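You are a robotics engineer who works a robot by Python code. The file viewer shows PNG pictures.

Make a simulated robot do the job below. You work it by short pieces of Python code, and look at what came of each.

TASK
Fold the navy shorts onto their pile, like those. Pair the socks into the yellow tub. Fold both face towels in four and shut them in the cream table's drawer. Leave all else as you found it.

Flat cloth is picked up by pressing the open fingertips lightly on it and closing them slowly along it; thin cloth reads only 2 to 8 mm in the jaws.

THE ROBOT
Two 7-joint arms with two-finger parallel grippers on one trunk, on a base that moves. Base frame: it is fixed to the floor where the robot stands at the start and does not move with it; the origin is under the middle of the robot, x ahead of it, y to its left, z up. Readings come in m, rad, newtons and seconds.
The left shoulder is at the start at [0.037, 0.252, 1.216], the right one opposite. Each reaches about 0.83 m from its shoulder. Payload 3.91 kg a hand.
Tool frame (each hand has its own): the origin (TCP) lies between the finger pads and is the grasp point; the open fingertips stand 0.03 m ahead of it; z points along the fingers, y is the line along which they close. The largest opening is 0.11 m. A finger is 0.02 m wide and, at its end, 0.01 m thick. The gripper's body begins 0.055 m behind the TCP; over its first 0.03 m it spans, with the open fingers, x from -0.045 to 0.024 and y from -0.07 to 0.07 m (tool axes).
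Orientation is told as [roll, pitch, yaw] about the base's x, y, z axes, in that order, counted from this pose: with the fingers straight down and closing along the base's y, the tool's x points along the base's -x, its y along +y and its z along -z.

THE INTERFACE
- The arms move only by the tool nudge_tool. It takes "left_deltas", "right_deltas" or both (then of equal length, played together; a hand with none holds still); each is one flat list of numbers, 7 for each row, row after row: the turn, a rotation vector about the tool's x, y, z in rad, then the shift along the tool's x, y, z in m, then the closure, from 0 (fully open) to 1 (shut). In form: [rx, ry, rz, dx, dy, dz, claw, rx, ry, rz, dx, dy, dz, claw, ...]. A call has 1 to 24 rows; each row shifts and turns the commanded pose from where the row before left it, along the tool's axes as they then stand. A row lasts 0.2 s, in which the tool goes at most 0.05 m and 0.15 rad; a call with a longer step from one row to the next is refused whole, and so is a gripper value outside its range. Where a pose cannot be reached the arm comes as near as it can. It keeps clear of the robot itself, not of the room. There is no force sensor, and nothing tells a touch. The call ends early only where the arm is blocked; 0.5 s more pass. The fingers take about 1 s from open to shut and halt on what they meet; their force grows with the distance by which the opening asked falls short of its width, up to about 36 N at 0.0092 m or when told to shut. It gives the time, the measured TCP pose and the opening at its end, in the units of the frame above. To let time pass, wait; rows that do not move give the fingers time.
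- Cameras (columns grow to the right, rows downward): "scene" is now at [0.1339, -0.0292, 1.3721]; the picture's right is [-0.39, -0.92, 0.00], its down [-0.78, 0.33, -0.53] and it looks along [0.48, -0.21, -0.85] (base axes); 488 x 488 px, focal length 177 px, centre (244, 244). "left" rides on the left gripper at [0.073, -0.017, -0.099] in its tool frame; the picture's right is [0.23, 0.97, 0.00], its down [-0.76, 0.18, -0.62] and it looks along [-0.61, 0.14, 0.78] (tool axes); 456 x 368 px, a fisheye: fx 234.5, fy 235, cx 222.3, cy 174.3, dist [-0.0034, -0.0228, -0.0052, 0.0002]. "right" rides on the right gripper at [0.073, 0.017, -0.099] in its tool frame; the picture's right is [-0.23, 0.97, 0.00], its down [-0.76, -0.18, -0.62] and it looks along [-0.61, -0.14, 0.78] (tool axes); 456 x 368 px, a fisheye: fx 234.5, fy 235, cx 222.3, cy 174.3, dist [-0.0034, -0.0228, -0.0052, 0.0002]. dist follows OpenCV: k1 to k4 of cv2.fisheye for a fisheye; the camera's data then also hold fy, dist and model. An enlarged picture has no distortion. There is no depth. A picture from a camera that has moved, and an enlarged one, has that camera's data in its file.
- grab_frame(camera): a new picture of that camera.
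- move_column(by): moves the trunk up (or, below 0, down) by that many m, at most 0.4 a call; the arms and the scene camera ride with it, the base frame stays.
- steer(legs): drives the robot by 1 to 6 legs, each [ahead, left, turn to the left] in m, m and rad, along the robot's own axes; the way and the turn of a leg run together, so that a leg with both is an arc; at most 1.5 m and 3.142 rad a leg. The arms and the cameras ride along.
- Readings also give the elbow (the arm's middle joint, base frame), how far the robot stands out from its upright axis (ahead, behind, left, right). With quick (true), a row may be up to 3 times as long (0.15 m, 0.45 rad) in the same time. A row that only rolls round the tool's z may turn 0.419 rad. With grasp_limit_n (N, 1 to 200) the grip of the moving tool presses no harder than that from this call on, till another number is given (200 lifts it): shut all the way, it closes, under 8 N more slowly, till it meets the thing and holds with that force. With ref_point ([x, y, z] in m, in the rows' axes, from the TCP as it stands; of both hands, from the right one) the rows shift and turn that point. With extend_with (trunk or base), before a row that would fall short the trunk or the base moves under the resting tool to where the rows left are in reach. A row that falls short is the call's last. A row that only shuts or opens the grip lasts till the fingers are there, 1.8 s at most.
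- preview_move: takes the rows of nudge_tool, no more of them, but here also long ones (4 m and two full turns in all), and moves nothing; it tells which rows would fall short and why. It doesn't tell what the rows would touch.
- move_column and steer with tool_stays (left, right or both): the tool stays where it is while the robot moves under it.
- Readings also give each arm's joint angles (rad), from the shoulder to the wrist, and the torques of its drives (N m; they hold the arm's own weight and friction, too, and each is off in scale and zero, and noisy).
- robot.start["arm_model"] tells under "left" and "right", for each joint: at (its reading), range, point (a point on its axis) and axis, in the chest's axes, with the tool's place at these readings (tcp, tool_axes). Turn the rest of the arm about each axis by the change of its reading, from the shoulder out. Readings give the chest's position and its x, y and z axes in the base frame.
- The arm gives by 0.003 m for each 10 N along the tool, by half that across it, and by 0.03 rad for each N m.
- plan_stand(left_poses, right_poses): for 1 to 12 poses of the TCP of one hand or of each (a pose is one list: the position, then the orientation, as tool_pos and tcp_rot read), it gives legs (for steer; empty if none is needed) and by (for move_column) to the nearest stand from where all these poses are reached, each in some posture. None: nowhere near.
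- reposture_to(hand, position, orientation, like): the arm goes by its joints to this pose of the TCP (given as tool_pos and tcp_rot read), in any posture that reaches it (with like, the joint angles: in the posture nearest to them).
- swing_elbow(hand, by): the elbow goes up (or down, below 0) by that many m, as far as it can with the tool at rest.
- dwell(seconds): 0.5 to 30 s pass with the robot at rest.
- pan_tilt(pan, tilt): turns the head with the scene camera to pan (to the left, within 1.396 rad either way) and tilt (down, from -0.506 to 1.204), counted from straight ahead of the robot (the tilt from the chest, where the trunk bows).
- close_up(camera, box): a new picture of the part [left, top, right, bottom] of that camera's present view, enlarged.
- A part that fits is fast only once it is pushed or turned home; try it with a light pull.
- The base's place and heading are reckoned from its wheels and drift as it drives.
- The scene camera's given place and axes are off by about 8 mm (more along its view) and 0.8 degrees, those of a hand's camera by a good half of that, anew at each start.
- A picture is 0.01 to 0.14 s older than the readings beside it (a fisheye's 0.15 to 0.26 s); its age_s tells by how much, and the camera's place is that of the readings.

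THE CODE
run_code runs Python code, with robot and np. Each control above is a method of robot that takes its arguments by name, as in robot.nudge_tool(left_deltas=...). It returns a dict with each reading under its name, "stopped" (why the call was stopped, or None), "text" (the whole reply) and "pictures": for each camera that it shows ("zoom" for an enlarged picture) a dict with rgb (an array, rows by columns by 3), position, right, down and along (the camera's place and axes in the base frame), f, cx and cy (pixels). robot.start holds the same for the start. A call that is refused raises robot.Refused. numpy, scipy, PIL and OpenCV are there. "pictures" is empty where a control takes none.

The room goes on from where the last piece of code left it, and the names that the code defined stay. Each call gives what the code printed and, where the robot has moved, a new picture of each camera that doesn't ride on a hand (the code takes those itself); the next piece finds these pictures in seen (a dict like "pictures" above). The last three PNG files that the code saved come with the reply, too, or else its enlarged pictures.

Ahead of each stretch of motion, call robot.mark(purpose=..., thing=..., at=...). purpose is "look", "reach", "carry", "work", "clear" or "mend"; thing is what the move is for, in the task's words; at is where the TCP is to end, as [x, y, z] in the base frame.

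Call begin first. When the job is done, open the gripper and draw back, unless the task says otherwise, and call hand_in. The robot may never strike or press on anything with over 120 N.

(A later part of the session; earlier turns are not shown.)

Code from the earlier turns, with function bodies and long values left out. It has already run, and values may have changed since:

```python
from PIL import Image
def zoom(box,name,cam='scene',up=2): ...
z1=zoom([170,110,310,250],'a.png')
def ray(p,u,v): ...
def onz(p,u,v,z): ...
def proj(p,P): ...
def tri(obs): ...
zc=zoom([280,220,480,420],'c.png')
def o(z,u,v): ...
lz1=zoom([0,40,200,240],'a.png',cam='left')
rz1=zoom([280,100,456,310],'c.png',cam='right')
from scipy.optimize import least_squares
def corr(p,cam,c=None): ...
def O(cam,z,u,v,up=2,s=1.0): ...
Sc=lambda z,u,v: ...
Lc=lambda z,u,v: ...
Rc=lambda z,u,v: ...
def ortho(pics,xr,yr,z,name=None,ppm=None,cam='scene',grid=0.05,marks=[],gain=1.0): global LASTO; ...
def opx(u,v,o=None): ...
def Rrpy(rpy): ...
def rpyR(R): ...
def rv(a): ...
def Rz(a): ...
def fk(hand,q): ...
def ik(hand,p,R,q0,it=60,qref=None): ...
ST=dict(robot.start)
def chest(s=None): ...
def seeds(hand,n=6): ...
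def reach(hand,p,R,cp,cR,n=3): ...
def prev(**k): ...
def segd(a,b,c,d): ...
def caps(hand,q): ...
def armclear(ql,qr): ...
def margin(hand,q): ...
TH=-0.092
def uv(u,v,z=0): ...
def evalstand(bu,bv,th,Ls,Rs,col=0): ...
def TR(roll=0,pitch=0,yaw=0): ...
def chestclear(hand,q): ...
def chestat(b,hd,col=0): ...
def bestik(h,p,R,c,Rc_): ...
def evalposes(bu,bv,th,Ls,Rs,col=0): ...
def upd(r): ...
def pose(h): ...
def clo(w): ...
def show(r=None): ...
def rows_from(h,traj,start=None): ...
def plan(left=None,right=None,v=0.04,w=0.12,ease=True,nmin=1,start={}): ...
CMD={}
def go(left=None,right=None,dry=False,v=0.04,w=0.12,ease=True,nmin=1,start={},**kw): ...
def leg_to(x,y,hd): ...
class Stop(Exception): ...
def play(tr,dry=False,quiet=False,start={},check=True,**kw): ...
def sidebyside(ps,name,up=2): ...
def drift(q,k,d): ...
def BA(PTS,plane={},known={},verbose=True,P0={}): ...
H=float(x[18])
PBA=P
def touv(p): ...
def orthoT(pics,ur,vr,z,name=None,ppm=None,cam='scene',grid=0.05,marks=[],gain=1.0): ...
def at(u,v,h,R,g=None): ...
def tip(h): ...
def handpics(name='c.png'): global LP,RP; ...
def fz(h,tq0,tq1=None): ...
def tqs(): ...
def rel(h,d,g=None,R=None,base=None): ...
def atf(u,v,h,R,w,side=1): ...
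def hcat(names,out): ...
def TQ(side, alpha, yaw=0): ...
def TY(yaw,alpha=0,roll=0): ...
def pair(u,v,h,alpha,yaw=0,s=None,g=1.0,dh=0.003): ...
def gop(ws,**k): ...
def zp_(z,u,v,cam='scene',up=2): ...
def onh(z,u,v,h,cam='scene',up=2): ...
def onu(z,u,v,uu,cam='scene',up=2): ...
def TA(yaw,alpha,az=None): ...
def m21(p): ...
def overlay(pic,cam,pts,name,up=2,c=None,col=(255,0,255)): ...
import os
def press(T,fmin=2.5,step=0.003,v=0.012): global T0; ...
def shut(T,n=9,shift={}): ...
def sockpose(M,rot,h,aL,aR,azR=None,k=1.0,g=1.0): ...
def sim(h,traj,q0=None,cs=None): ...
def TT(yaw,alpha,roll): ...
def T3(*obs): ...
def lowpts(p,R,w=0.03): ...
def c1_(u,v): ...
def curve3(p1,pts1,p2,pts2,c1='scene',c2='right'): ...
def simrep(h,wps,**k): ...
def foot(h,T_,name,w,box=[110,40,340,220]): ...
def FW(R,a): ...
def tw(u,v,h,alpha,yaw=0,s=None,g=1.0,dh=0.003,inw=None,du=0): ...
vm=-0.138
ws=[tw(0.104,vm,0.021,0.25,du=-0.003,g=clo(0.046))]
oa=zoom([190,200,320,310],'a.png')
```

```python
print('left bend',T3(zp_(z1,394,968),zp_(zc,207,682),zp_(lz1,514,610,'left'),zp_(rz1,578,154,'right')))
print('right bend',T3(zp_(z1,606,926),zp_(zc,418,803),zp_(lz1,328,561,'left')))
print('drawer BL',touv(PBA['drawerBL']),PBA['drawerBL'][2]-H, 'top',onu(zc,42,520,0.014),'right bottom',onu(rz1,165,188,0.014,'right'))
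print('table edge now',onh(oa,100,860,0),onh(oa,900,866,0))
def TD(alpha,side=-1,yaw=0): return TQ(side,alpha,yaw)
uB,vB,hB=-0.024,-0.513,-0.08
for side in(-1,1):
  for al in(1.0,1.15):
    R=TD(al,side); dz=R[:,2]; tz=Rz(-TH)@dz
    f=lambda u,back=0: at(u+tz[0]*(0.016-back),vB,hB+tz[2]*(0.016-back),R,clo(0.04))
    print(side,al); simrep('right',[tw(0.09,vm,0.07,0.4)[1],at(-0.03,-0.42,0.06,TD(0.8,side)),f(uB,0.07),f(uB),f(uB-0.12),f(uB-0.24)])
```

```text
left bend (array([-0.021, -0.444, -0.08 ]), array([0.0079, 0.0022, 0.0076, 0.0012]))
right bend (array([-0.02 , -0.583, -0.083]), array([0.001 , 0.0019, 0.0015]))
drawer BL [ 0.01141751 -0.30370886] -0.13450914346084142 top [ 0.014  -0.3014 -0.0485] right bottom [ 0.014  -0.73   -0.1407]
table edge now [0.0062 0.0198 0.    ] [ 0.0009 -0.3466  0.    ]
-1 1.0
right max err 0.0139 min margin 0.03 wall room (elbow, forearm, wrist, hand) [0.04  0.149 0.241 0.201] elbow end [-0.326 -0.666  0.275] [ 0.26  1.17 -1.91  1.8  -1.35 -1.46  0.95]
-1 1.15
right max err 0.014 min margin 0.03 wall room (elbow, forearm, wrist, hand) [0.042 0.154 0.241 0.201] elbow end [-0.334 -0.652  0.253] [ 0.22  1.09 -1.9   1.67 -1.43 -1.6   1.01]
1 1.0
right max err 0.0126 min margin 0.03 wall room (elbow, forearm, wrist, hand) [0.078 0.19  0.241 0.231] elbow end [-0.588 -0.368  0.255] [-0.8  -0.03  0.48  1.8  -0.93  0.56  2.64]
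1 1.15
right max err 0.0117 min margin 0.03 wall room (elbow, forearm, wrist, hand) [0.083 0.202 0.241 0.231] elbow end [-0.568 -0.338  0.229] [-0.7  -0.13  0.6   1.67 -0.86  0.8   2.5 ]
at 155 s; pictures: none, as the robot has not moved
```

```python
uB,vB,hB=-0.021,-0.513,-0.081
def hpose(u,R,back=0,g=None,v=None):
    tz=Rz(-TH)@R[:,2]; k=0.016-back; return at(u+tz[0]*k,(vB if v is None else v)+tz[1]*k,hB+tz[2]*k,R,g)
def detail(h,wps):
    tr=plan(**{h:wps})[h]; 
    for (q,e,el),(p,R,g) in zip(sim(h,tr),tr): print(np.append(touv(p),p[2]-H).round(2),round(e,3),q.round(2),el.round(2),round(chestclear(h,q),2))
R=TD(1.05,-1)
detail('right',[tw(0.10,vm-0.02,0.06,0.3)[1],at(0.02,-0.43,0.06,TD(0.5,-1)),at(-0.05,-0.5,-0.01,TD(0.8,-1)),hpose(uB,R,0.04),hpose(uB,R),hpose(uB-0.2,R)])
```

```text
[ 0.1  -0.27  0.07] 0.0 [ 1.26  0.7  -1.4   1.98  0.83 -1.36 -0.33] [-0.08 -0.57  0.28] 0.19
[ 0.09 -0.28  0.09] 0.0 [ 1.27  0.76 -1.39  2.06  0.82 -1.37 -0.31] [-0.09 -0.58  0.29] 0.18
[ 0.08 -0.31  0.09] 0.0 [ 1.25  0.84 -1.39  2.13  0.77 -1.36 -0.3 ] [-0.11 -0.6   0.29] 0.17
[ 0.07 -0.33  0.09] 0.0 [ 1.22  0.93 -1.4   2.2   0.71 -1.33 -0.29] [-0.13 -0.62  0.3 ] 0.17
[ 0.05 -0.36  0.09] 0.0 [ 1.19  1.05 -1.41  2.27  0.65 -1.28 -0.29] [-0.16 -0.65  0.31] 0.16
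[ 0.03 -0.39  0.09] 0.0 [ 1.14  1.16 -1.43  2.33  0.57 -1.22 -0.28] [-0.19 -0.67  0.33] 0.15
[ 0.01 -0.42  0.09] 0.0 [ 1.1   1.27 -1.44  2.38  0.49 -1.16 -0.26] [-0.22 -0.68  0.34] 0.15
[-0.   -0.44  0.08] 0.0 [ 1.04  1.36 -1.47  2.42  0.34 -1.08 -0.2 ] [-0.24 -0.69  0.36] 0.15
[-0.03 -0.46  0.07] 0.0 [ 0.93  1.45 -1.52  2.43  0.1  -0.98 -0.08] [-0.27 -0.7   0.37] 0.15
[-0.05 -0.48  0.05] 0.0 [ 0.82  1.49 -1.58  2.39 -0.21 -0.9   0.11] [-0.28 -0.7   0.38] 0.15
[-0.07 -0.49  0.03] 0.0 [ 0.74  1.48 -1.63  2.32 -0.49 -0.88  0.31] [-0.29 -0.7   0.38] 0.16
[-0.07 -0.5   0.  ] 0.0 [ 0.68  1.43 -1.65  2.21 -0.7  -0.91  0.47] [-0.28 -0.7   0.36] 0.17
[-0.07 -0.51 -0.02] 0.0 [ 0.63  1.35 -1.67  2.08 -0.89 -0.96  0.62] [-0.28 -0.69  0.33] 0.18
[-0.07 -0.51 -0.05] 0.0 [ 0.59  1.27 -1.68  1.94 -1.04 -1.02  0.75] [-0.28 -0.68  0.31] 0.18
[-0.05 -0.51 -0.07] 0.0 [ 0.6   1.2  -1.66  1.83 -1.07 -1.01  0.8 ] [-0.27 -0.67  0.29] 0.19
[-0.03 -0.51 -0.07] 0.0 [ 0.62  1.17 -1.65  1.79 -1.05 -0.97  0.8 ] [-0.26 -0.67  0.28] 0.2
[-0.04 -0.51 -0.07] 0.0 [ 0.61  1.17 -1.66  1.8  -1.06 -0.98  0.8 ] [-0.26 -0.67  0.28] 0.19
[-0.05 -0.51 -0.07] 0.0 [ 0.59  1.18 -1.67  1.81 -1.08 -1.01  0.81] [-0.27 -0.67  0.28] 0.19
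[-0.07 -0.51 -0.07] 0.0 [ 0.56  1.19 -1.68  1.82 -1.12 -1.05  0.83] [-0.27 -0.67  0.28] 0.18
[-0.11 -0.51 -0.07] 0.0 [ 0.5   1.2  -1.71  1.84 -1.17 -1.12  0.85] [-0.28 -0.67  0.29] 0.18
[-0.16 -0.51 -0.07] 0.0 [ 0.42  1.2  -1.76  1.84 -1.25 -1.23  0.89] [-0.3  -0.67  0.28] 0.18
[-0.2  -0.51 -0.07] 0.0 [ 0.33  1.19 -1.8   1.83 -1.31 -1.33  0.92] [-0.31 -0.67  0.28] 0.18
[-0.23 -0.51 -0.07] 0.0 [ 0.28  1.18 -1.83  1.8  -1.35 -1.4   0.94] [-0.32 -0.67  0.28] 0.18
at 155 s; pictures: none, as the robot has not moved
```

```python
RD=TD(1.05,-1); gD=clo(0.04)
Rw=[tw(0.10,vm-0.02,0.06,0.3,g=gD)[1],at(0.02,-0.43,0.06,TD(0.5,-1)),at(-0.05,-0.5,-0.01,TD(0.8,-1)),hpose(uB,RD,0.045)]
Lw=[tw(0.10,vm+0.01,0.06,0.3,g=clo(0.046))[0],at(0.11,0.04,0.10,TA(-1.5,0.3,-0.6)),at(0.12,0.09,0.12,TA(-1.45,0.4,-0.4)),at(0.12,0.11,0.12,TA(-1.45,0.4,-0.4))]
robot.mark(purpose='reach',thing="the cream table's drawer",at=list(hpose(uB,RD)[0]))
go(Lw,Rw); show(); print(touv(ST['right_elbow'])); handpics()
zz=zoom([110,40,340,220],'a.png',cam='right')
overlay(zz,'right',[uv(uB,v_,H+hB) for v_ in np.arange(-0.583,-0.44,0.0139)],'a.png')
oa=zoom([190,200,320,310],'t.png'); os.remove('t.png')
orthoT([oa],(0.03,0.33),(-0.33,0.07),H+0.007,'b.png',ppm=2400,grid=0.025);
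```

```text
left err mm [0.4 0.5 0.2] rot 0.007 w 0.0462
right err mm [-0.  -0.  -0.3] rot 0.006 w 0.0403
t 158.0 stop None base [0.2188, 0.2584, -0.111] chest [0.2352, 0.2553, 1.2214]
  left [0.6818, 0.4486, 0.9327] [0.347, -0.199, -1.572] w 0.0462 q [1.637, 1.072, -1.662, 2.171, 1.012, -1.11, -0.201] tq [12.49, 0.54, 5.99, 0.4, -0.29, -0.01, 0.1]
  right [0.4431, -0.1602, 0.7329] [-1.05, -0.002, 1.484] w 0.0403 q [0.579, 1.248, -1.693, 1.911, -1.103, -1.052, 0.798] tq [3.33, 16.73, 2.87, 4.32, -0.55, -0.61, -0.11]
[-0.27718242 -0.67736111]
at 158 s; pictures: scene, c.png, a.png, b.png
```

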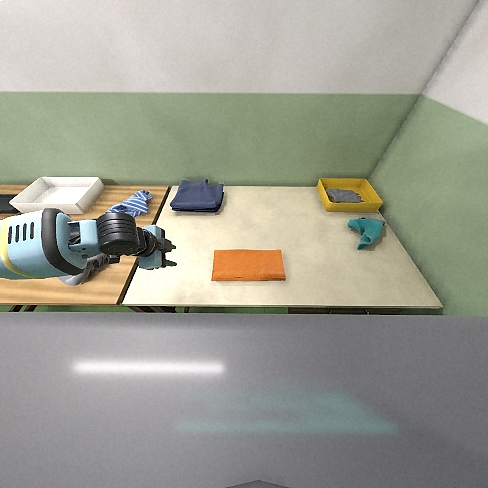

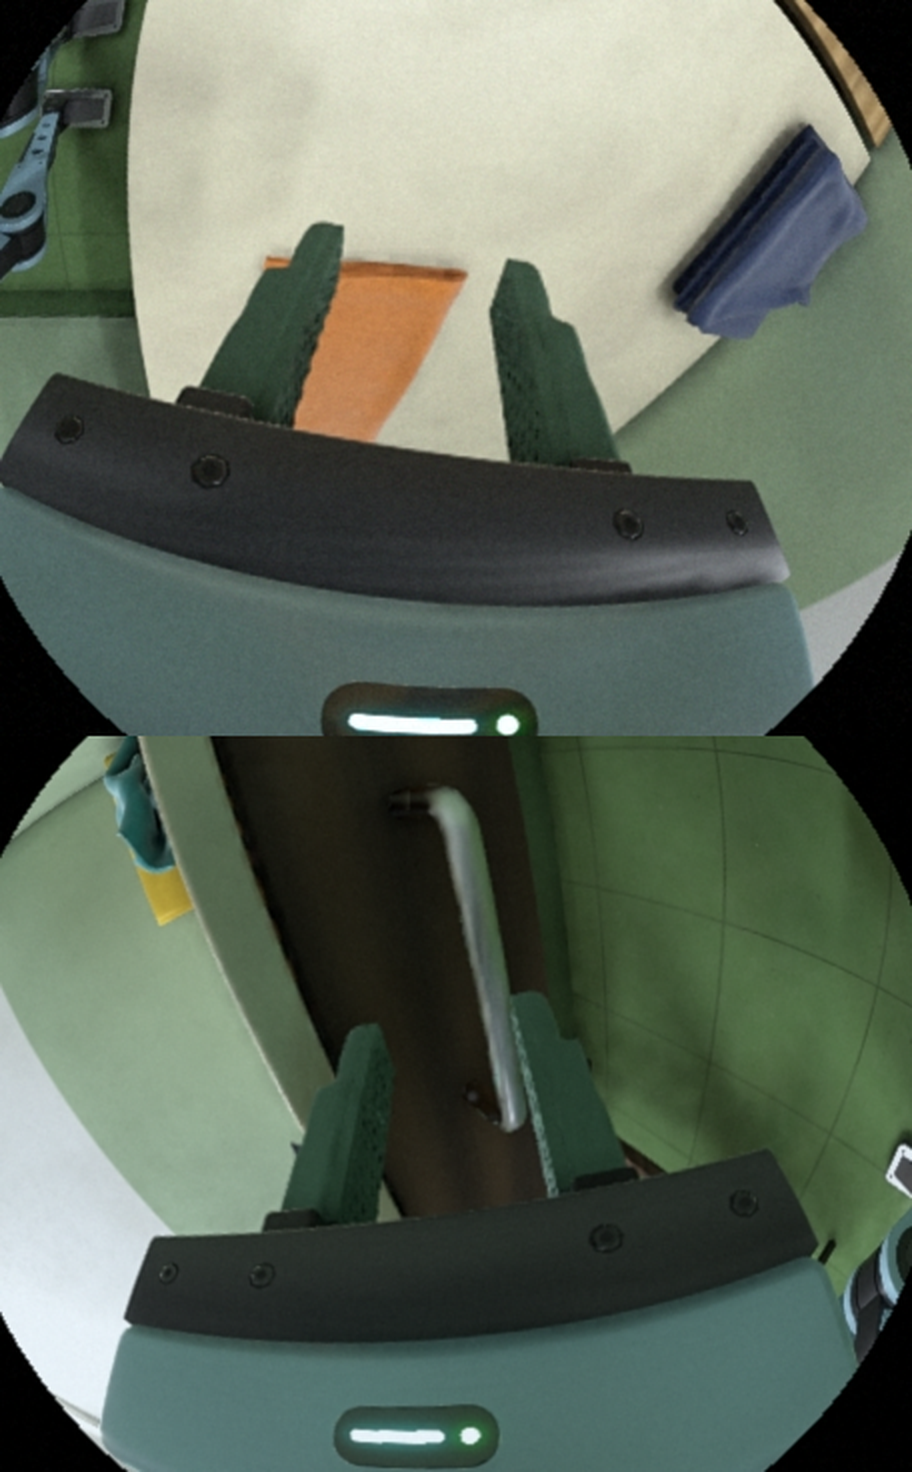

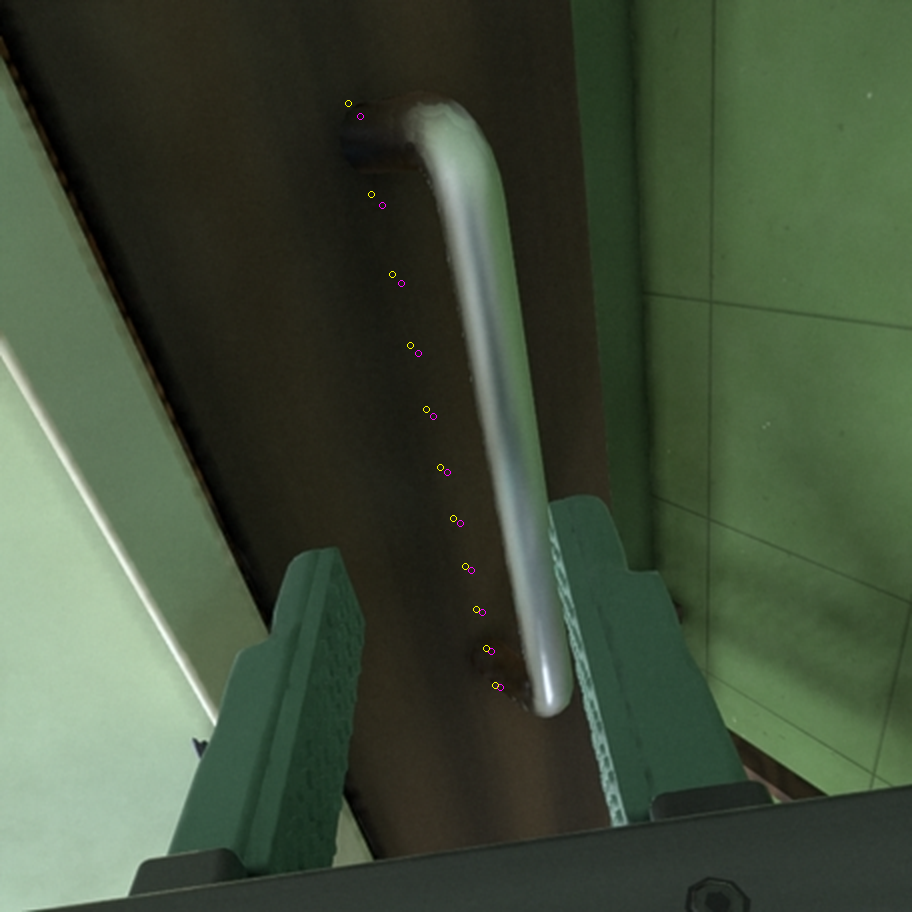

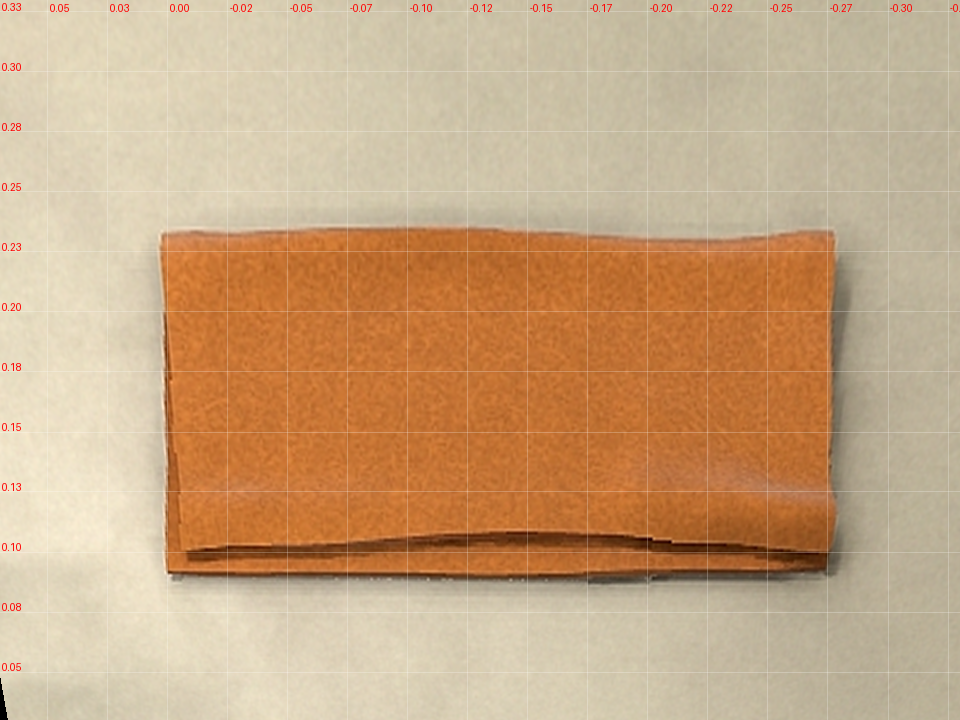

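```python
obsH=[((458,125),(0,-1)),((551,700),(0,1)),((362,137),(1,-1)),((490,658),(1,1))]
def resH(x):
    u,v,h,L,d=x; o_=[]
    for (a,b),(k,s) in obsH:
        q,uu,vv=zp_(zz,a,b,'right'); o_+=list(proj(q,uv(u+k*d,v+s*L/2,H+h))-[uu,vv])
    for (a,b) in[(487,330),(520,520)]:
        q,uu,vv=zp_(zz,a,b,'right'); A_=proj(q,uv(u,v-0.05,H+h)); B_=proj(q,uv(u,v+0.05,H+h)); n_=(B_-A_)/np.linalg.norm(B_-A_); o_.append(n_[0]*(vv-A_[1])-n_[1]*(uu-A_[0]))
    return np.array(o_+[(L-0.139)/0.001,(d-0.034)/0.002])
s=least_squares(resH,[-0.02,-0.513,-0.08,0.139,0.034]); print(s.x.round(4),s.fun.round(1))
print('table edge top',[onu(zz,a,b,-0.003,'right') for a,b in[(10,350),(200,690)]],'under',[onu(zz,a,b,-0.003,'right') for a,b in[(20,80),(255,600)]])
print('drawer bottom',[onu(zz,a,b,s.x[0]+s.x[4],'right') for a,b in[(573,20),(608,470)]])
```

```text
[-0.0343 -0.5091 -0.0906  0.139   0.0344] [-4.6  0.4  2.8  3.   2.1  0.1  1.  -4.  -0.1  1.  -0.   0.2]
table edge top [array([-0.003 , -0.5648, -0.0097]), array([-0.003 , -0.4793, -0.0079])] under [array([-0.003 , -0.6003, -0.0321]), array([-0.003 , -0.4956, -0.03  ])]
drawer bottom [array([ 0.    , -0.5871, -0.1446]), array([ 0.    , -0.4804, -0.1423])]
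at 158 s; pictures: none, as the robot has not moved
```

```python
uB,vB,hB=-0.033,-0.51,-0.0895
robot.mark(purpose='reach',thing="the cream table's drawer",at=list(hpose(uB,RD)[0]))
T0=tqs()
go(right=[hpose(uB,RD,0.025,clo(0.034)),hpose(uB,RD,0.002)],v=0.02); print(fz('right',T0['right']).round(1))
go(right=[hpose(uB,RD,0.002,1.0)],nmin=2,ease=False,grasp_limit_n=25); print(fz('right',T0['right']).round(1))
zz=zoom([110,40,340,220],'a.png',cam='right')
```

```text
right err mm [ 0.8 -0.5 -0.3] rot 0.004 w 0.0344
[-3.7  0.2  2.8]
right err mm [ 1.2 -0.3  1.6] rot 0.01 w 0.0118
[-1.3 -0.1  7.3]
at 161 s; pictures: scene, a.png
```

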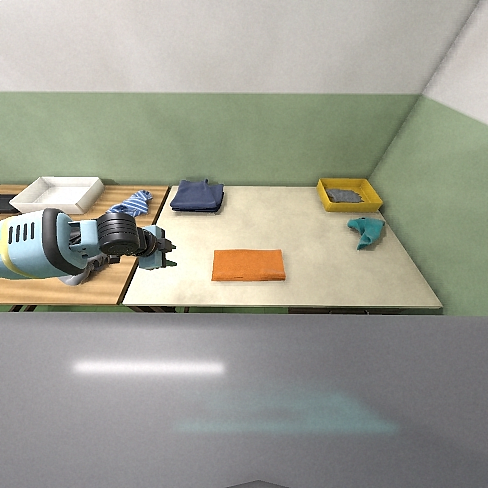

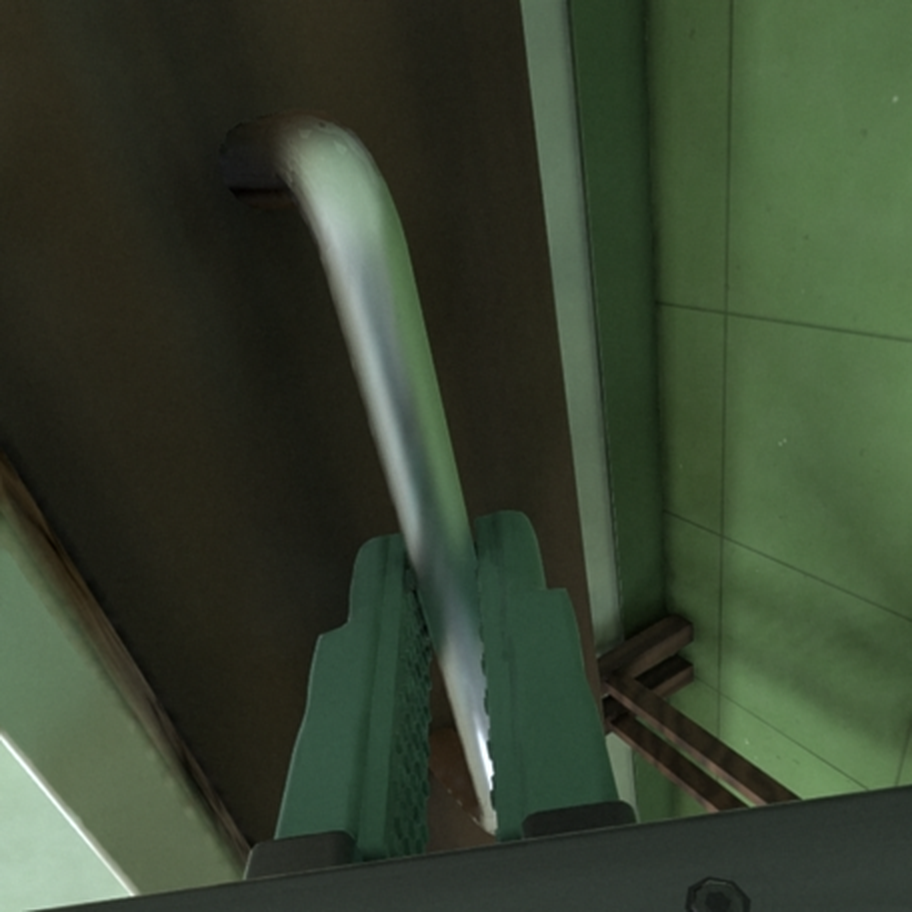

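```python
hB=-0.0875
robot.mark(purpose='work',thing="the cream table's drawer",at=list(hpose(uB-0.17,RD)[0]))
go(right=[hpose(uB-0.02,RD,0.002,1.0),hpose(uB-0.17,RD,0.002,1.0,v=vB+0.0025)],v=0.022,start={'right':CMD['right']}); show(); handpics()
zz=zoom([20,0,300,240],'a.png',cam='right'); zs=zoom([270,280,430,330],'b.png')
```

```text
right err mm [0.6 0.4 0.2] rot 0.009 w 0.0118
t 162.8 stop None base [0.2188, 0.2584, -0.111] chest [0.2354, 0.2552, 1.2213]
  left [0.6811, 0.4484, 0.9326] [0.346, -0.199, -1.571] w 0.0462 q [1.663, 1.072, -1.695, 2.173, 1.014, -1.1, -0.192] tq [12.65, 0.47, 6.18, 0.03, -0.26, -0.05, 0.08]
  right [0.3002, -0.141, 0.7055] [-1.052, -0.007, 1.473] w 0.0118 q [0.302, 1.164, -1.798, 1.805, -1.326, -1.361, 0.929] tq [-1.43, 16.9, -2.52, 3.64, -0.41, -0.41, -0.53]
at 163 s; pictures: scene, c.png, a.png, b.png
```

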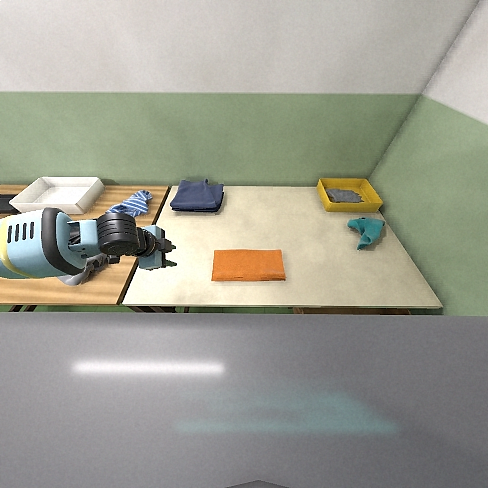

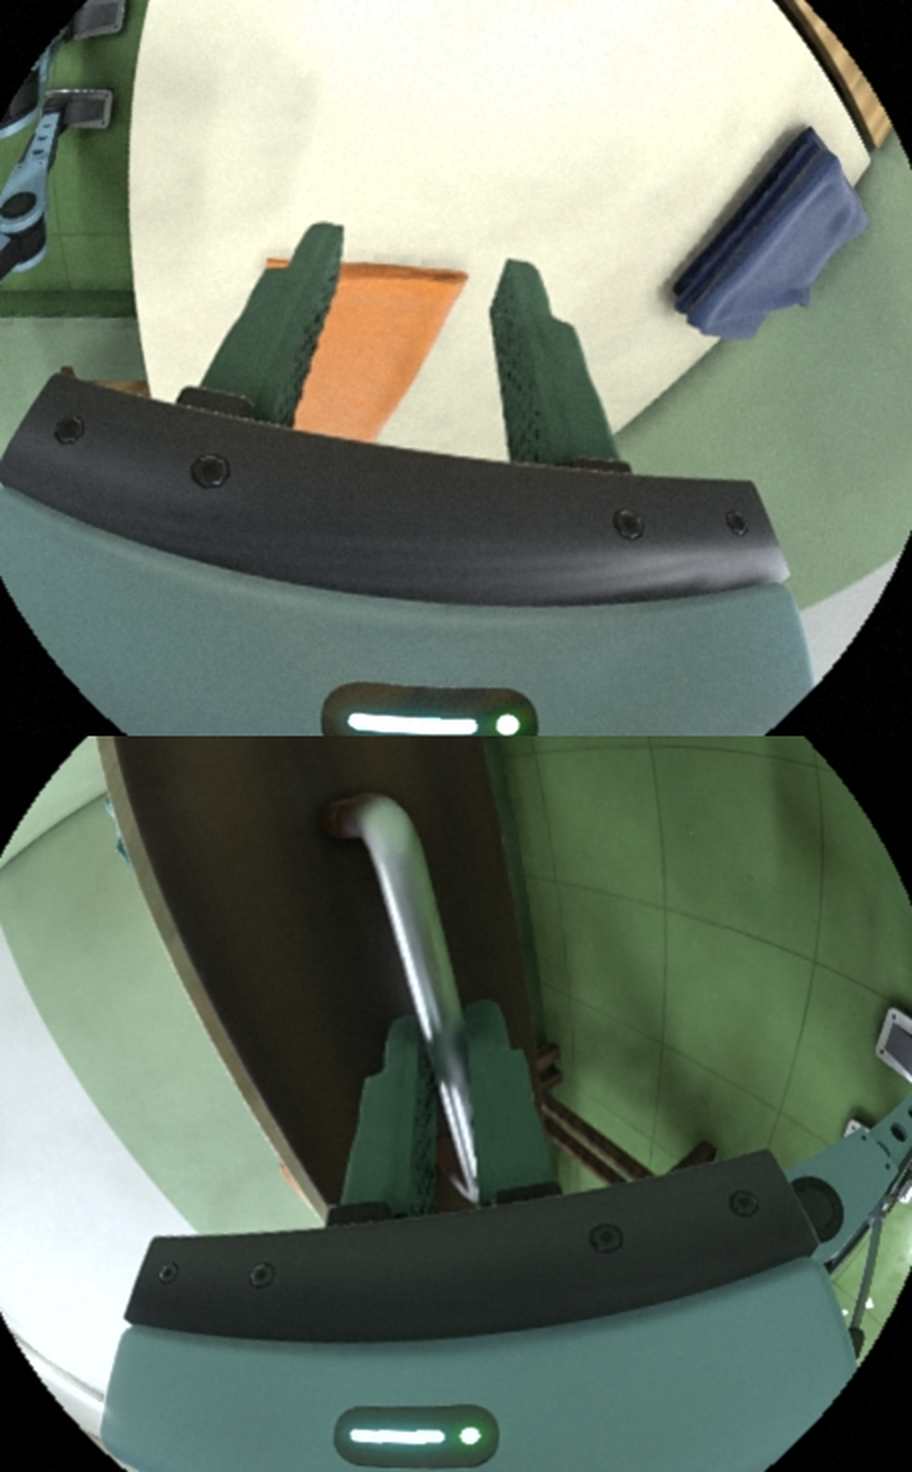

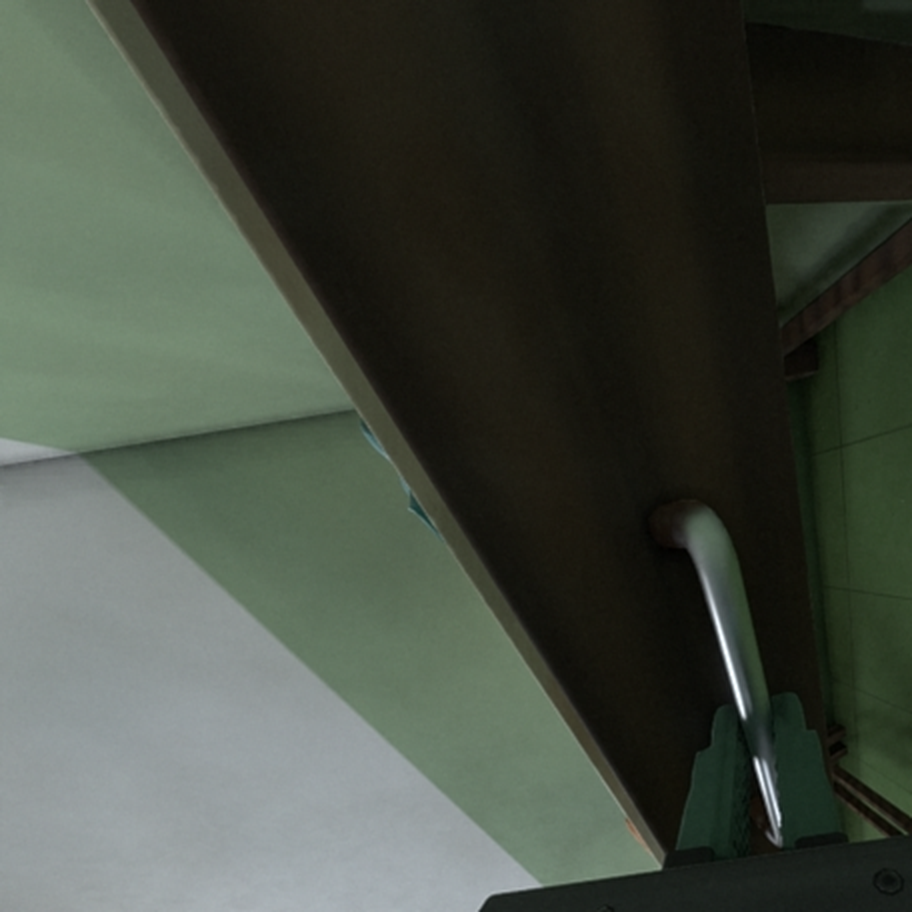

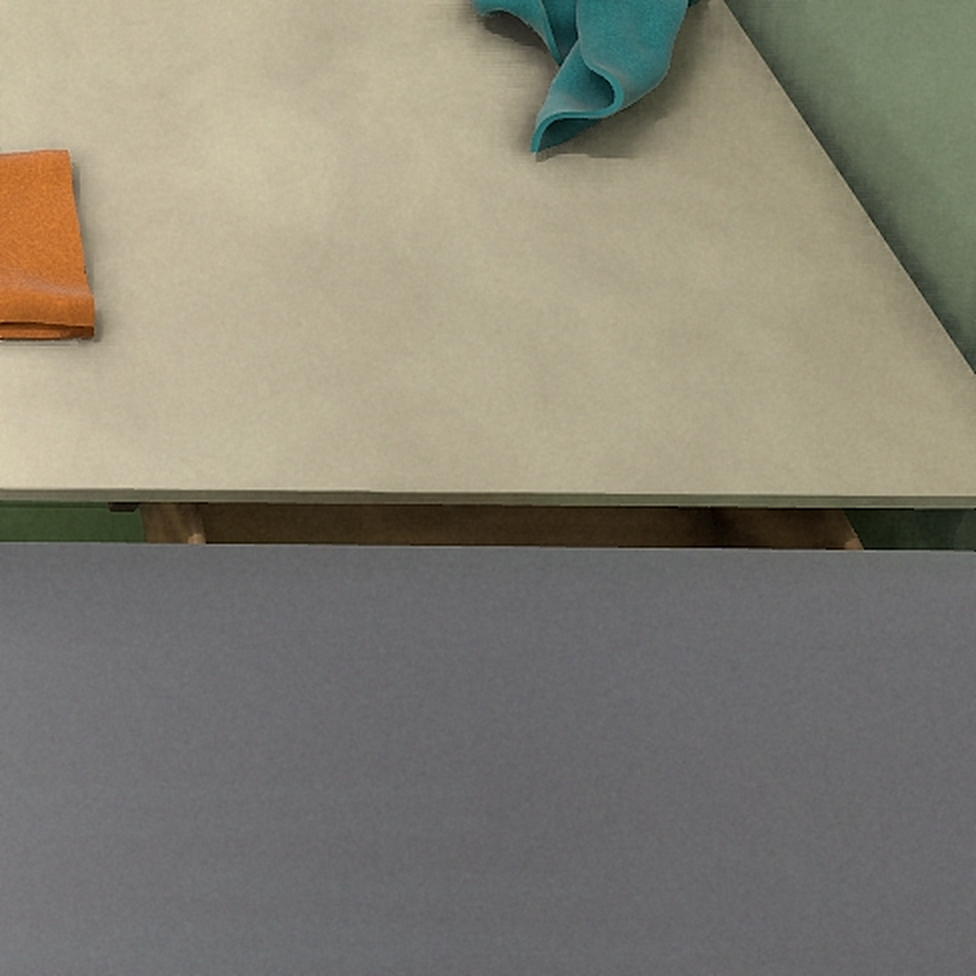

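```python
OP=0.22
robot.mark(purpose='work',thing="the cream table's drawer",at=list(hpose(uB-OP,RD)[0]))
go(right=[hpose(uB-OP,RD,0.002,1.0,v=vB+0.003)],v=0.02,start={'right':CMD['right']}); show()
wM=0.06; gM=np.array([0.158,-0.138]); RM=TA(0.0,0.15)
back=[hpose(uB-OP,RD,0.035,clo(0.036)),at(-0.265,-0.51,0.0,TD(1.05,-1)),at(-0.17,-0.5,0.03,TD(0.95,-1)),at(-0.05,-0.45,0.05,TA(1.2,0.65,0.0)),at(0.08,-0.28,0.08,TA(0.55,0.35,0.0),clo(wM)),at(*gM,0.03,RM,clo(wM))]
detail('right',back)
```

```text
right err mm [0.9 0.8 0.4] rot 0.011 w 0.0118
t 163.9 stop None base [0.2188, 0.2584, -0.111] chest [0.2355, 0.2553, 1.2213]
  left [0.6811, 0.4485, 0.9324] [0.346, -0.199, -1.571] w 0.0462 q [1.663, 1.072, -1.695, 2.173, 1.014, -1.1, -0.192] tq [12.96, 0.81, 6.11, 0.46, -0.23, 0.01, 0.09]
  right [0.2507, -0.1355, 0.7057] [-1.054, -0.007, 1.471] w 0.0118 q [0.202, 1.131, -1.824, 1.756, -1.386, -1.466, 0.958] tq [-4.22, 15.22, -4.53, 2.4, -0.22, 0.01, -0.45]
[-0.29 -0.51 -0.07] 0.0 [ 0.16  1.14 -1.85  1.76 -1.42 -1.52  0.97] [-0.34 -0.66  0.27] 0.18
[-0.29 -0.51 -0.04] 0.0 [ 0.15  1.21 -1.86  1.87 -1.45 -1.54  0.92] [-0.34 -0.67  0.29] 0.18
[-0.29 -0.51  0.01] 0.0 [ 0.14  1.32 -1.88  2.03 -1.49 -1.56  0.87] [-0.34 -0.69  0.32] 0.17
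[-0.28 -0.51  0.03] 0.0 [ 0.17  1.4  -1.88  2.13 -1.47 -1.51  0.83] [-0.33 -0.69  0.35] 0.17
[-0.24 -0.5   0.04] 0.0 [ 0.25  1.48 -1.83  2.25 -1.37 -1.38  0.77] [-0.32 -0.7   0.37] 0.17
[-0.19 -0.5   0.05] 0.0 [ 0.33  1.54 -1.76  2.35 -1.23 -1.24  0.7 ] [-0.31 -0.7   0.39] 0.16
[-0.16 -0.49  0.06] 0.0 [ 0.41  1.57 -1.68  2.43 -1.01 -1.13  0.67] [-0.31 -0.7   0.4 ] 0.15
[-0.13 -0.48  0.06] 0.002 [ 0.49  1.57 -1.59  2.48 -0.74 -1.05  0.6 ] [-0.31 -0.7   0.4 ] 0.14
[-0.1  -0.47  0.07] 0.012 [ 0.57  1.53 -1.49  2.48 -0.46 -0.99  0.52] [-0.3  -0.7   0.39] 0.13
[-0.07 -0.45  0.07] 0.014 [ 0.66  1.47 -1.39  2.48 -0.15 -0.99  0.41] [-0.28 -0.7   0.37] 0.13
[-0.04 -0.43  0.08] 0.011 [ 0.73  1.37 -1.31  2.48  0.09 -1.11  0.36] [-0.26 -0.69  0.35] 0.12
[-0.02 -0.41  0.09] 0.004 [ 0.8   1.24 -1.25  2.48  0.27 -1.27  0.37] [-0.24 -0.68  0.32] 0.11
[ 0.   -0.38  0.1 ] 0.0 [ 0.87  1.1  -1.2   2.45  0.4  -1.42  0.42] [-0.2  -0.66  0.29] 0.11
[ 0.03 -0.35  0.1 ] 0.0 [ 0.93  0.95 -1.16  2.38  0.5  -1.54  0.48] [-0.17 -0.63  0.26] 0.12
[ 0.05 -0.31  0.11] 0.0 [ 0.97  0.81 -1.13  2.29  0.57 -1.63  0.55] [-0.14 -0.6   0.24] 0.13
[ 0.07 -0.28  0.11] 0.0 [ 1.01  0.68 -1.1   2.19  0.62 -1.69  0.62] [-0.12 -0.56  0.23] 0.15
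[ 0.09 -0.26  0.11] 0.0 [ 1.03  0.56 -1.08  2.07  0.63 -1.74  0.7 ] [-0.1  -0.53  0.22] 0.16
[ 0.1  -0.23  0.1 ] 0.0 [ 1.05  0.44 -1.07  1.94  0.63 -1.76  0.78] [-0.08 -0.49  0.21] 0.17
[ 0.12 -0.2   0.09] 0.0 [ 1.06  0.33 -1.06  1.8   0.62 -1.76  0.85] [-0.07 -0.46  0.21] 0.17
[ 0.14 -0.17  0.08] 0.0 [ 1.07  0.23 -1.05  1.64  0.61 -1.74  0.91] [-0.06 -0.42  0.2 ] 0.17
[ 0.15 -0.15  0.07] 0.0 [ 1.08  0.15 -1.04  1.51  0.6  -1.72  0.96] [-0.06 -0.4   0.21] 0.16
[ 0.15 -0.14  0.06] 0.0 [ 1.09  0.1  -1.03  1.44  0.59 -1.7   0.98] [-0.06 -0.38  0.21] 0.15
at 164 s; pictures: scene
```

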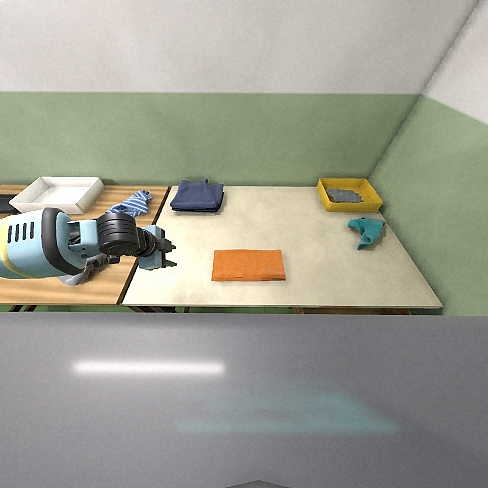

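```python
import inspect
show()
```

```text
t 163.9 stop None base [0.2188, 0.2584, -0.111] chest [0.2355, 0.2553, 1.2213]
  left [0.6811, 0.4485, 0.9324] [0.346, -0.199, -1.571] w 0.0462 q [1.663, 1.072, -1.695, 2.173, 1.014, -1.1, -0.192] tq [12.96, 0.81, 6.11, 0.46, -0.23, 0.01, 0.09]
  right [0.2507, -0.1355, 0.7057] [-1.054, -0.007, 1.471] w 0.0118 q [0.202, 1.131, -1.824, 1.756, -1.386, -1.466, 0.958] tq [-4.22, 15.22, -4.53, 2.4, -0.22, 0.01, -0.45]
at 164 s; pictures: none, as the robot has not moved
```

```python
S=robot.grab_frame(camera='scene')['pictures']['scene']
Image.fromarray(S['rgb']).resize((976,976),Image.LANCZOS).save('a.png')
handpics()
print(back, uB,vB,hB,OP)
print(tip('right'),tip('left'))
```

```text
[(array([ 0.22103167, -0.13666347,  0.72170948]), array([[-9.18702736e-02, -4.95466812e-01,  8.63754879e-01],
       [-9.95770984e-01,  4.57119883e-02, -7.96904090e-02],
       [-5.31143538e-17, -8.67423226e-01, -4.97571048e-01]]), 0.6727272727272727), (array([ 0.22549376, -0.13707515,  0.79975563]), array([[-9.18702736e-02, -4.95466812e-01,  8.63754879e-01],
       [-9.95770984e-01,  4.57119883e-02, -7.96904090e-02],
       [-5.31143538e-17, -8.67423226e-01, -4.97571048e-01]]), None), (array([ 0.32262409, -0.13599397,  0.83227899]), array([[-9.18702736e-02, -5.79223142e-01,  8.09975558e-01],
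       [-9.95770984e-01,  5.34393846e-02, -7.47287050e-02],
       [-4.98073347e-17, -8.13415505e-01, -5.81683089e-01]]), None), (array([ 0.45293057, -0.09780375,  0.85871101]), array([[-0.37287389, -0.70555346,  0.60262706],
       [-0.90159592,  0.42899136, -0.05559864],
       [-0.21929399, -0.56405738, -0.7960838 ]]), None), (array([0.60583413, 0.05881129, 0.89300968]), array([[-0.84547093, -0.41060002,  0.34144769],
       [-0.44690355,  0.89402731, -0.03150212],
       [-0.29232879, -0.1792283 , -0.93937271]]), 0.4545454545454546), (array([0.70232909, 0.19251169, 0.84449163]), array([[-0.98458955,  0.09187027,  0.14880616],
       [ 0.09083867,  0.99577098, -0.01372892],
       [-0.14943813,  0.        , -0.98877108]]), 0.4545454545454546)] -0.033 -0.51 -0.0875 0.22
[-0.23998555 -0.5062154  -0.09395106] [0.11950255 0.11033233 0.11990637]
at 164 s; pictures: a.png, c.png
```

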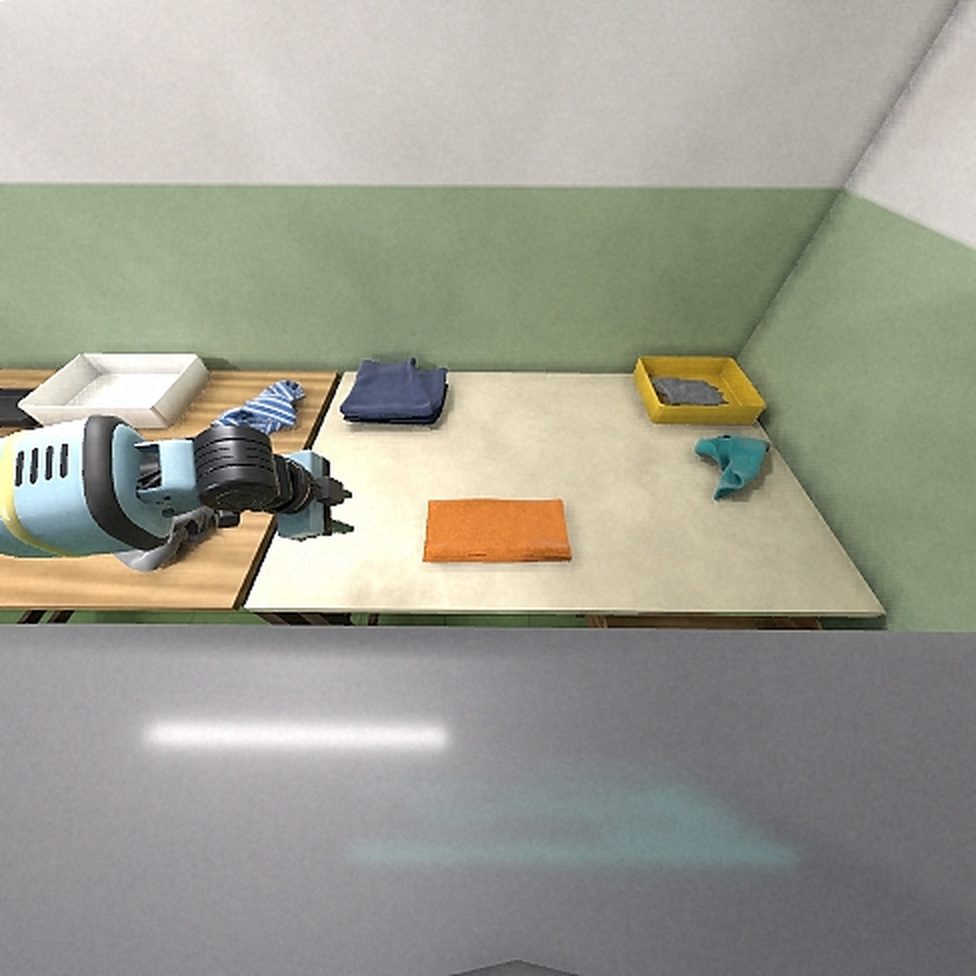

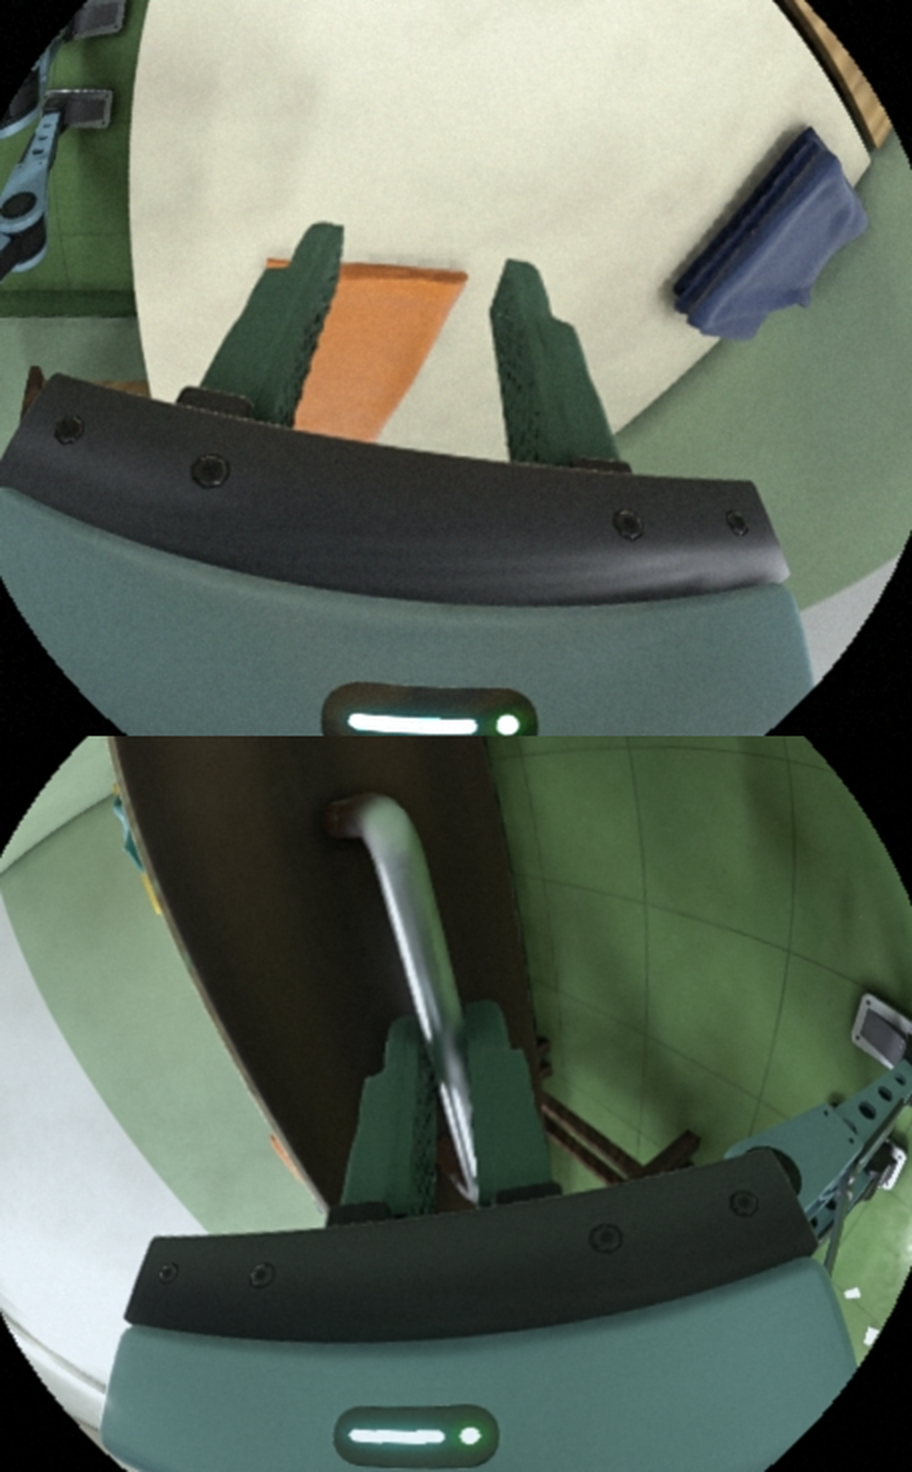

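```python
print(RD, gM, wM)
def mk(a2=.95,a3=.6,a4=.4,h2=0.0,h3=.03,h4=.05):
    return [hpose(uB-OP,RD,0.032,clo(.036)), at(-.262,-.51,-0.012,TD(a2,-1)), at(-.16,-.5,h3,TD(a3,-1)), at(-.04,-.45,h4,TA(1.2,a4,0)), at(.08,-.28,.07,TA(.55,.25,0),clo(.06)), at(*gM,.03,RM)]
for args in [(.95,.6,.4),(.8,.5,.3),(.75,.4,.2)]:
    b=mk(*args); print(args); simrep('right',b)
detail('right',mk(.8,.5,.3))
```

```text
[[-9.18702736e-02 -4.95466812e-01  8.63754879e-01]
 [-9.95770984e-01  4.57119883e-02 -7.96904090e-02]
 [-5.31143538e-17 -8.67423226e-01 -4.97571048e-01]] [ 0.158 -0.138] 0.06
(0.95, 0.6, 0.4)
right max err 0.0181 min margin 0.03 wall room (elbow, forearm, wrist, hand) [0.032 0.146 0.245 0.205] elbow end [-0.06  -0.381  0.202] [ 1.07  0.09 -1.    1.44  0.56 -1.71  0.96]
(0.8, 0.5, 0.3)
right max err 0.0197 min margin 0.03 wall room (elbow, forearm, wrist, hand) [0.032 0.144 0.245 0.205] elbow end [-0.063 -0.377  0.198] [ 1.05  0.08 -0.98  1.44  0.54 -1.72  0.94]
(0.75, 0.4, 0.2)
right max err 0.0203 min margin 0.03 wall room (elbow, forearm, wrist, hand) [0.032 0.141 0.24  0.202] elbow end [-0.067 -0.374  0.195] [ 1.04  0.07 -0.96  1.44  0.52 -1.73  0.92]
[-0.29 -0.51 -0.07] 0.0 [ 0.16  1.14 -1.85  1.76 -1.42 -1.52  0.96] [-0.34 -0.66  0.27] 0.18
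[-0.29 -0.51 -0.04] 0.0 [ 0.18  1.26 -1.86  1.94 -1.39 -1.45  0.89] [-0.33 -0.68  0.3 ] 0.18
[-0.29 -0.51 -0.  ] 0.0 [ 0.2   1.42 -1.88  2.15 -1.32 -1.35  0.81] [-0.33 -0.69  0.35] 0.17
[-0.27 -0.51  0.02] 0.0 [ 0.25  1.54 -1.86  2.31 -1.21 -1.22  0.73] [-0.32 -0.7   0.39] 0.17
[-0.23 -0.51  0.04] 0.0 [ 0.34  1.65 -1.77  2.44 -0.97 -1.04  0.59] [-0.32 -0.7   0.43] 0.17
[-0.19 -0.5   0.05] 0.012 [ 0.44  1.7  -1.62  2.48 -0.62 -0.86  0.4 ] [-0.31 -0.7   0.44] 0.17
[-0.15 -0.5   0.06] 0.02 [ 0.49  1.69 -1.44  2.48 -0.21 -0.78  0.21] [-0.31 -0.7   0.44] 0.17
[-0.11 -0.48  0.07] 0.018 [ 0.54  1.62 -1.26  2.48  0.2  -0.86  0.04] [-0.3  -0.7   0.42] 0.16
[-0.08 -0.47  0.07] 0.007 [ 0.62  1.51 -1.14  2.48  0.48 -1.03 -0.03] [-0.28 -0.7   0.39] 0.15
[-0.05 -0.45  0.08] 0.0 [ 0.7   1.39 -1.07  2.45  0.65 -1.18 -0.02] [-0.26 -0.69  0.36] 0.15
[-0.02 -0.43  0.08] 0.0 [ 0.76  1.25 -1.03  2.41  0.71 -1.31  0.06] [-0.24 -0.68  0.32] 0.15
[ 0.   -0.4   0.09] 0.0 [ 0.82  1.1  -1.01  2.36  0.73 -1.45  0.16] [-0.21 -0.66  0.29] 0.15
[ 0.02 -0.36  0.09] 0.0 [ 0.87  0.95 -1.    2.3   0.73 -1.57  0.28] [-0.18 -0.63  0.26] 0.15
[ 0.04 -0.33  0.1 ] 0.0 [ 0.91  0.8  -1.    2.23  0.71 -1.67  0.4 ] [-0.15 -0.59  0.23] 0.15
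[ 0.06 -0.29  0.1 ] 0.0 [ 0.95  0.66 -1.    2.14  0.69 -1.73  0.5 ] [-0.13 -0.56  0.22] 0.16
[ 0.08 -0.26  0.1 ] 0.0 [ 0.98  0.54 -1.    2.04  0.67 -1.78  0.6 ] [-0.11 -0.52  0.21] 0.16
[ 0.1  -0.23  0.09] 0.0 [ 1.    0.42 -1.    1.91  0.64 -1.8   0.69] [-0.09 -0.49  0.2 ] 0.17
[ 0.12 -0.2   0.09] 0.0 [ 1.02  0.31 -0.99  1.78  0.61 -1.79  0.77] [-0.08 -0.45  0.2 ] 0.17
[ 0.14 -0.17  0.07] 0.0 [ 1.03  0.2  -0.99  1.63  0.58 -1.77  0.85] [-0.07 -0.42  0.2 ] 0.16
[ 0.15 -0.15  0.07] 0.0 [ 1.04  0.12 -0.98  1.51  0.55 -1.74  0.91] [-0.07 -0.39  0.2 ] 0.15
[ 0.15 -0.14  0.06] 0.0 [ 1.05  0.08 -0.98  1.44  0.54 -1.72  0.94] [-0.06 -0.38  0.2 ] 0.15
at 164 s; pictures: none, as the robot has not moved
```

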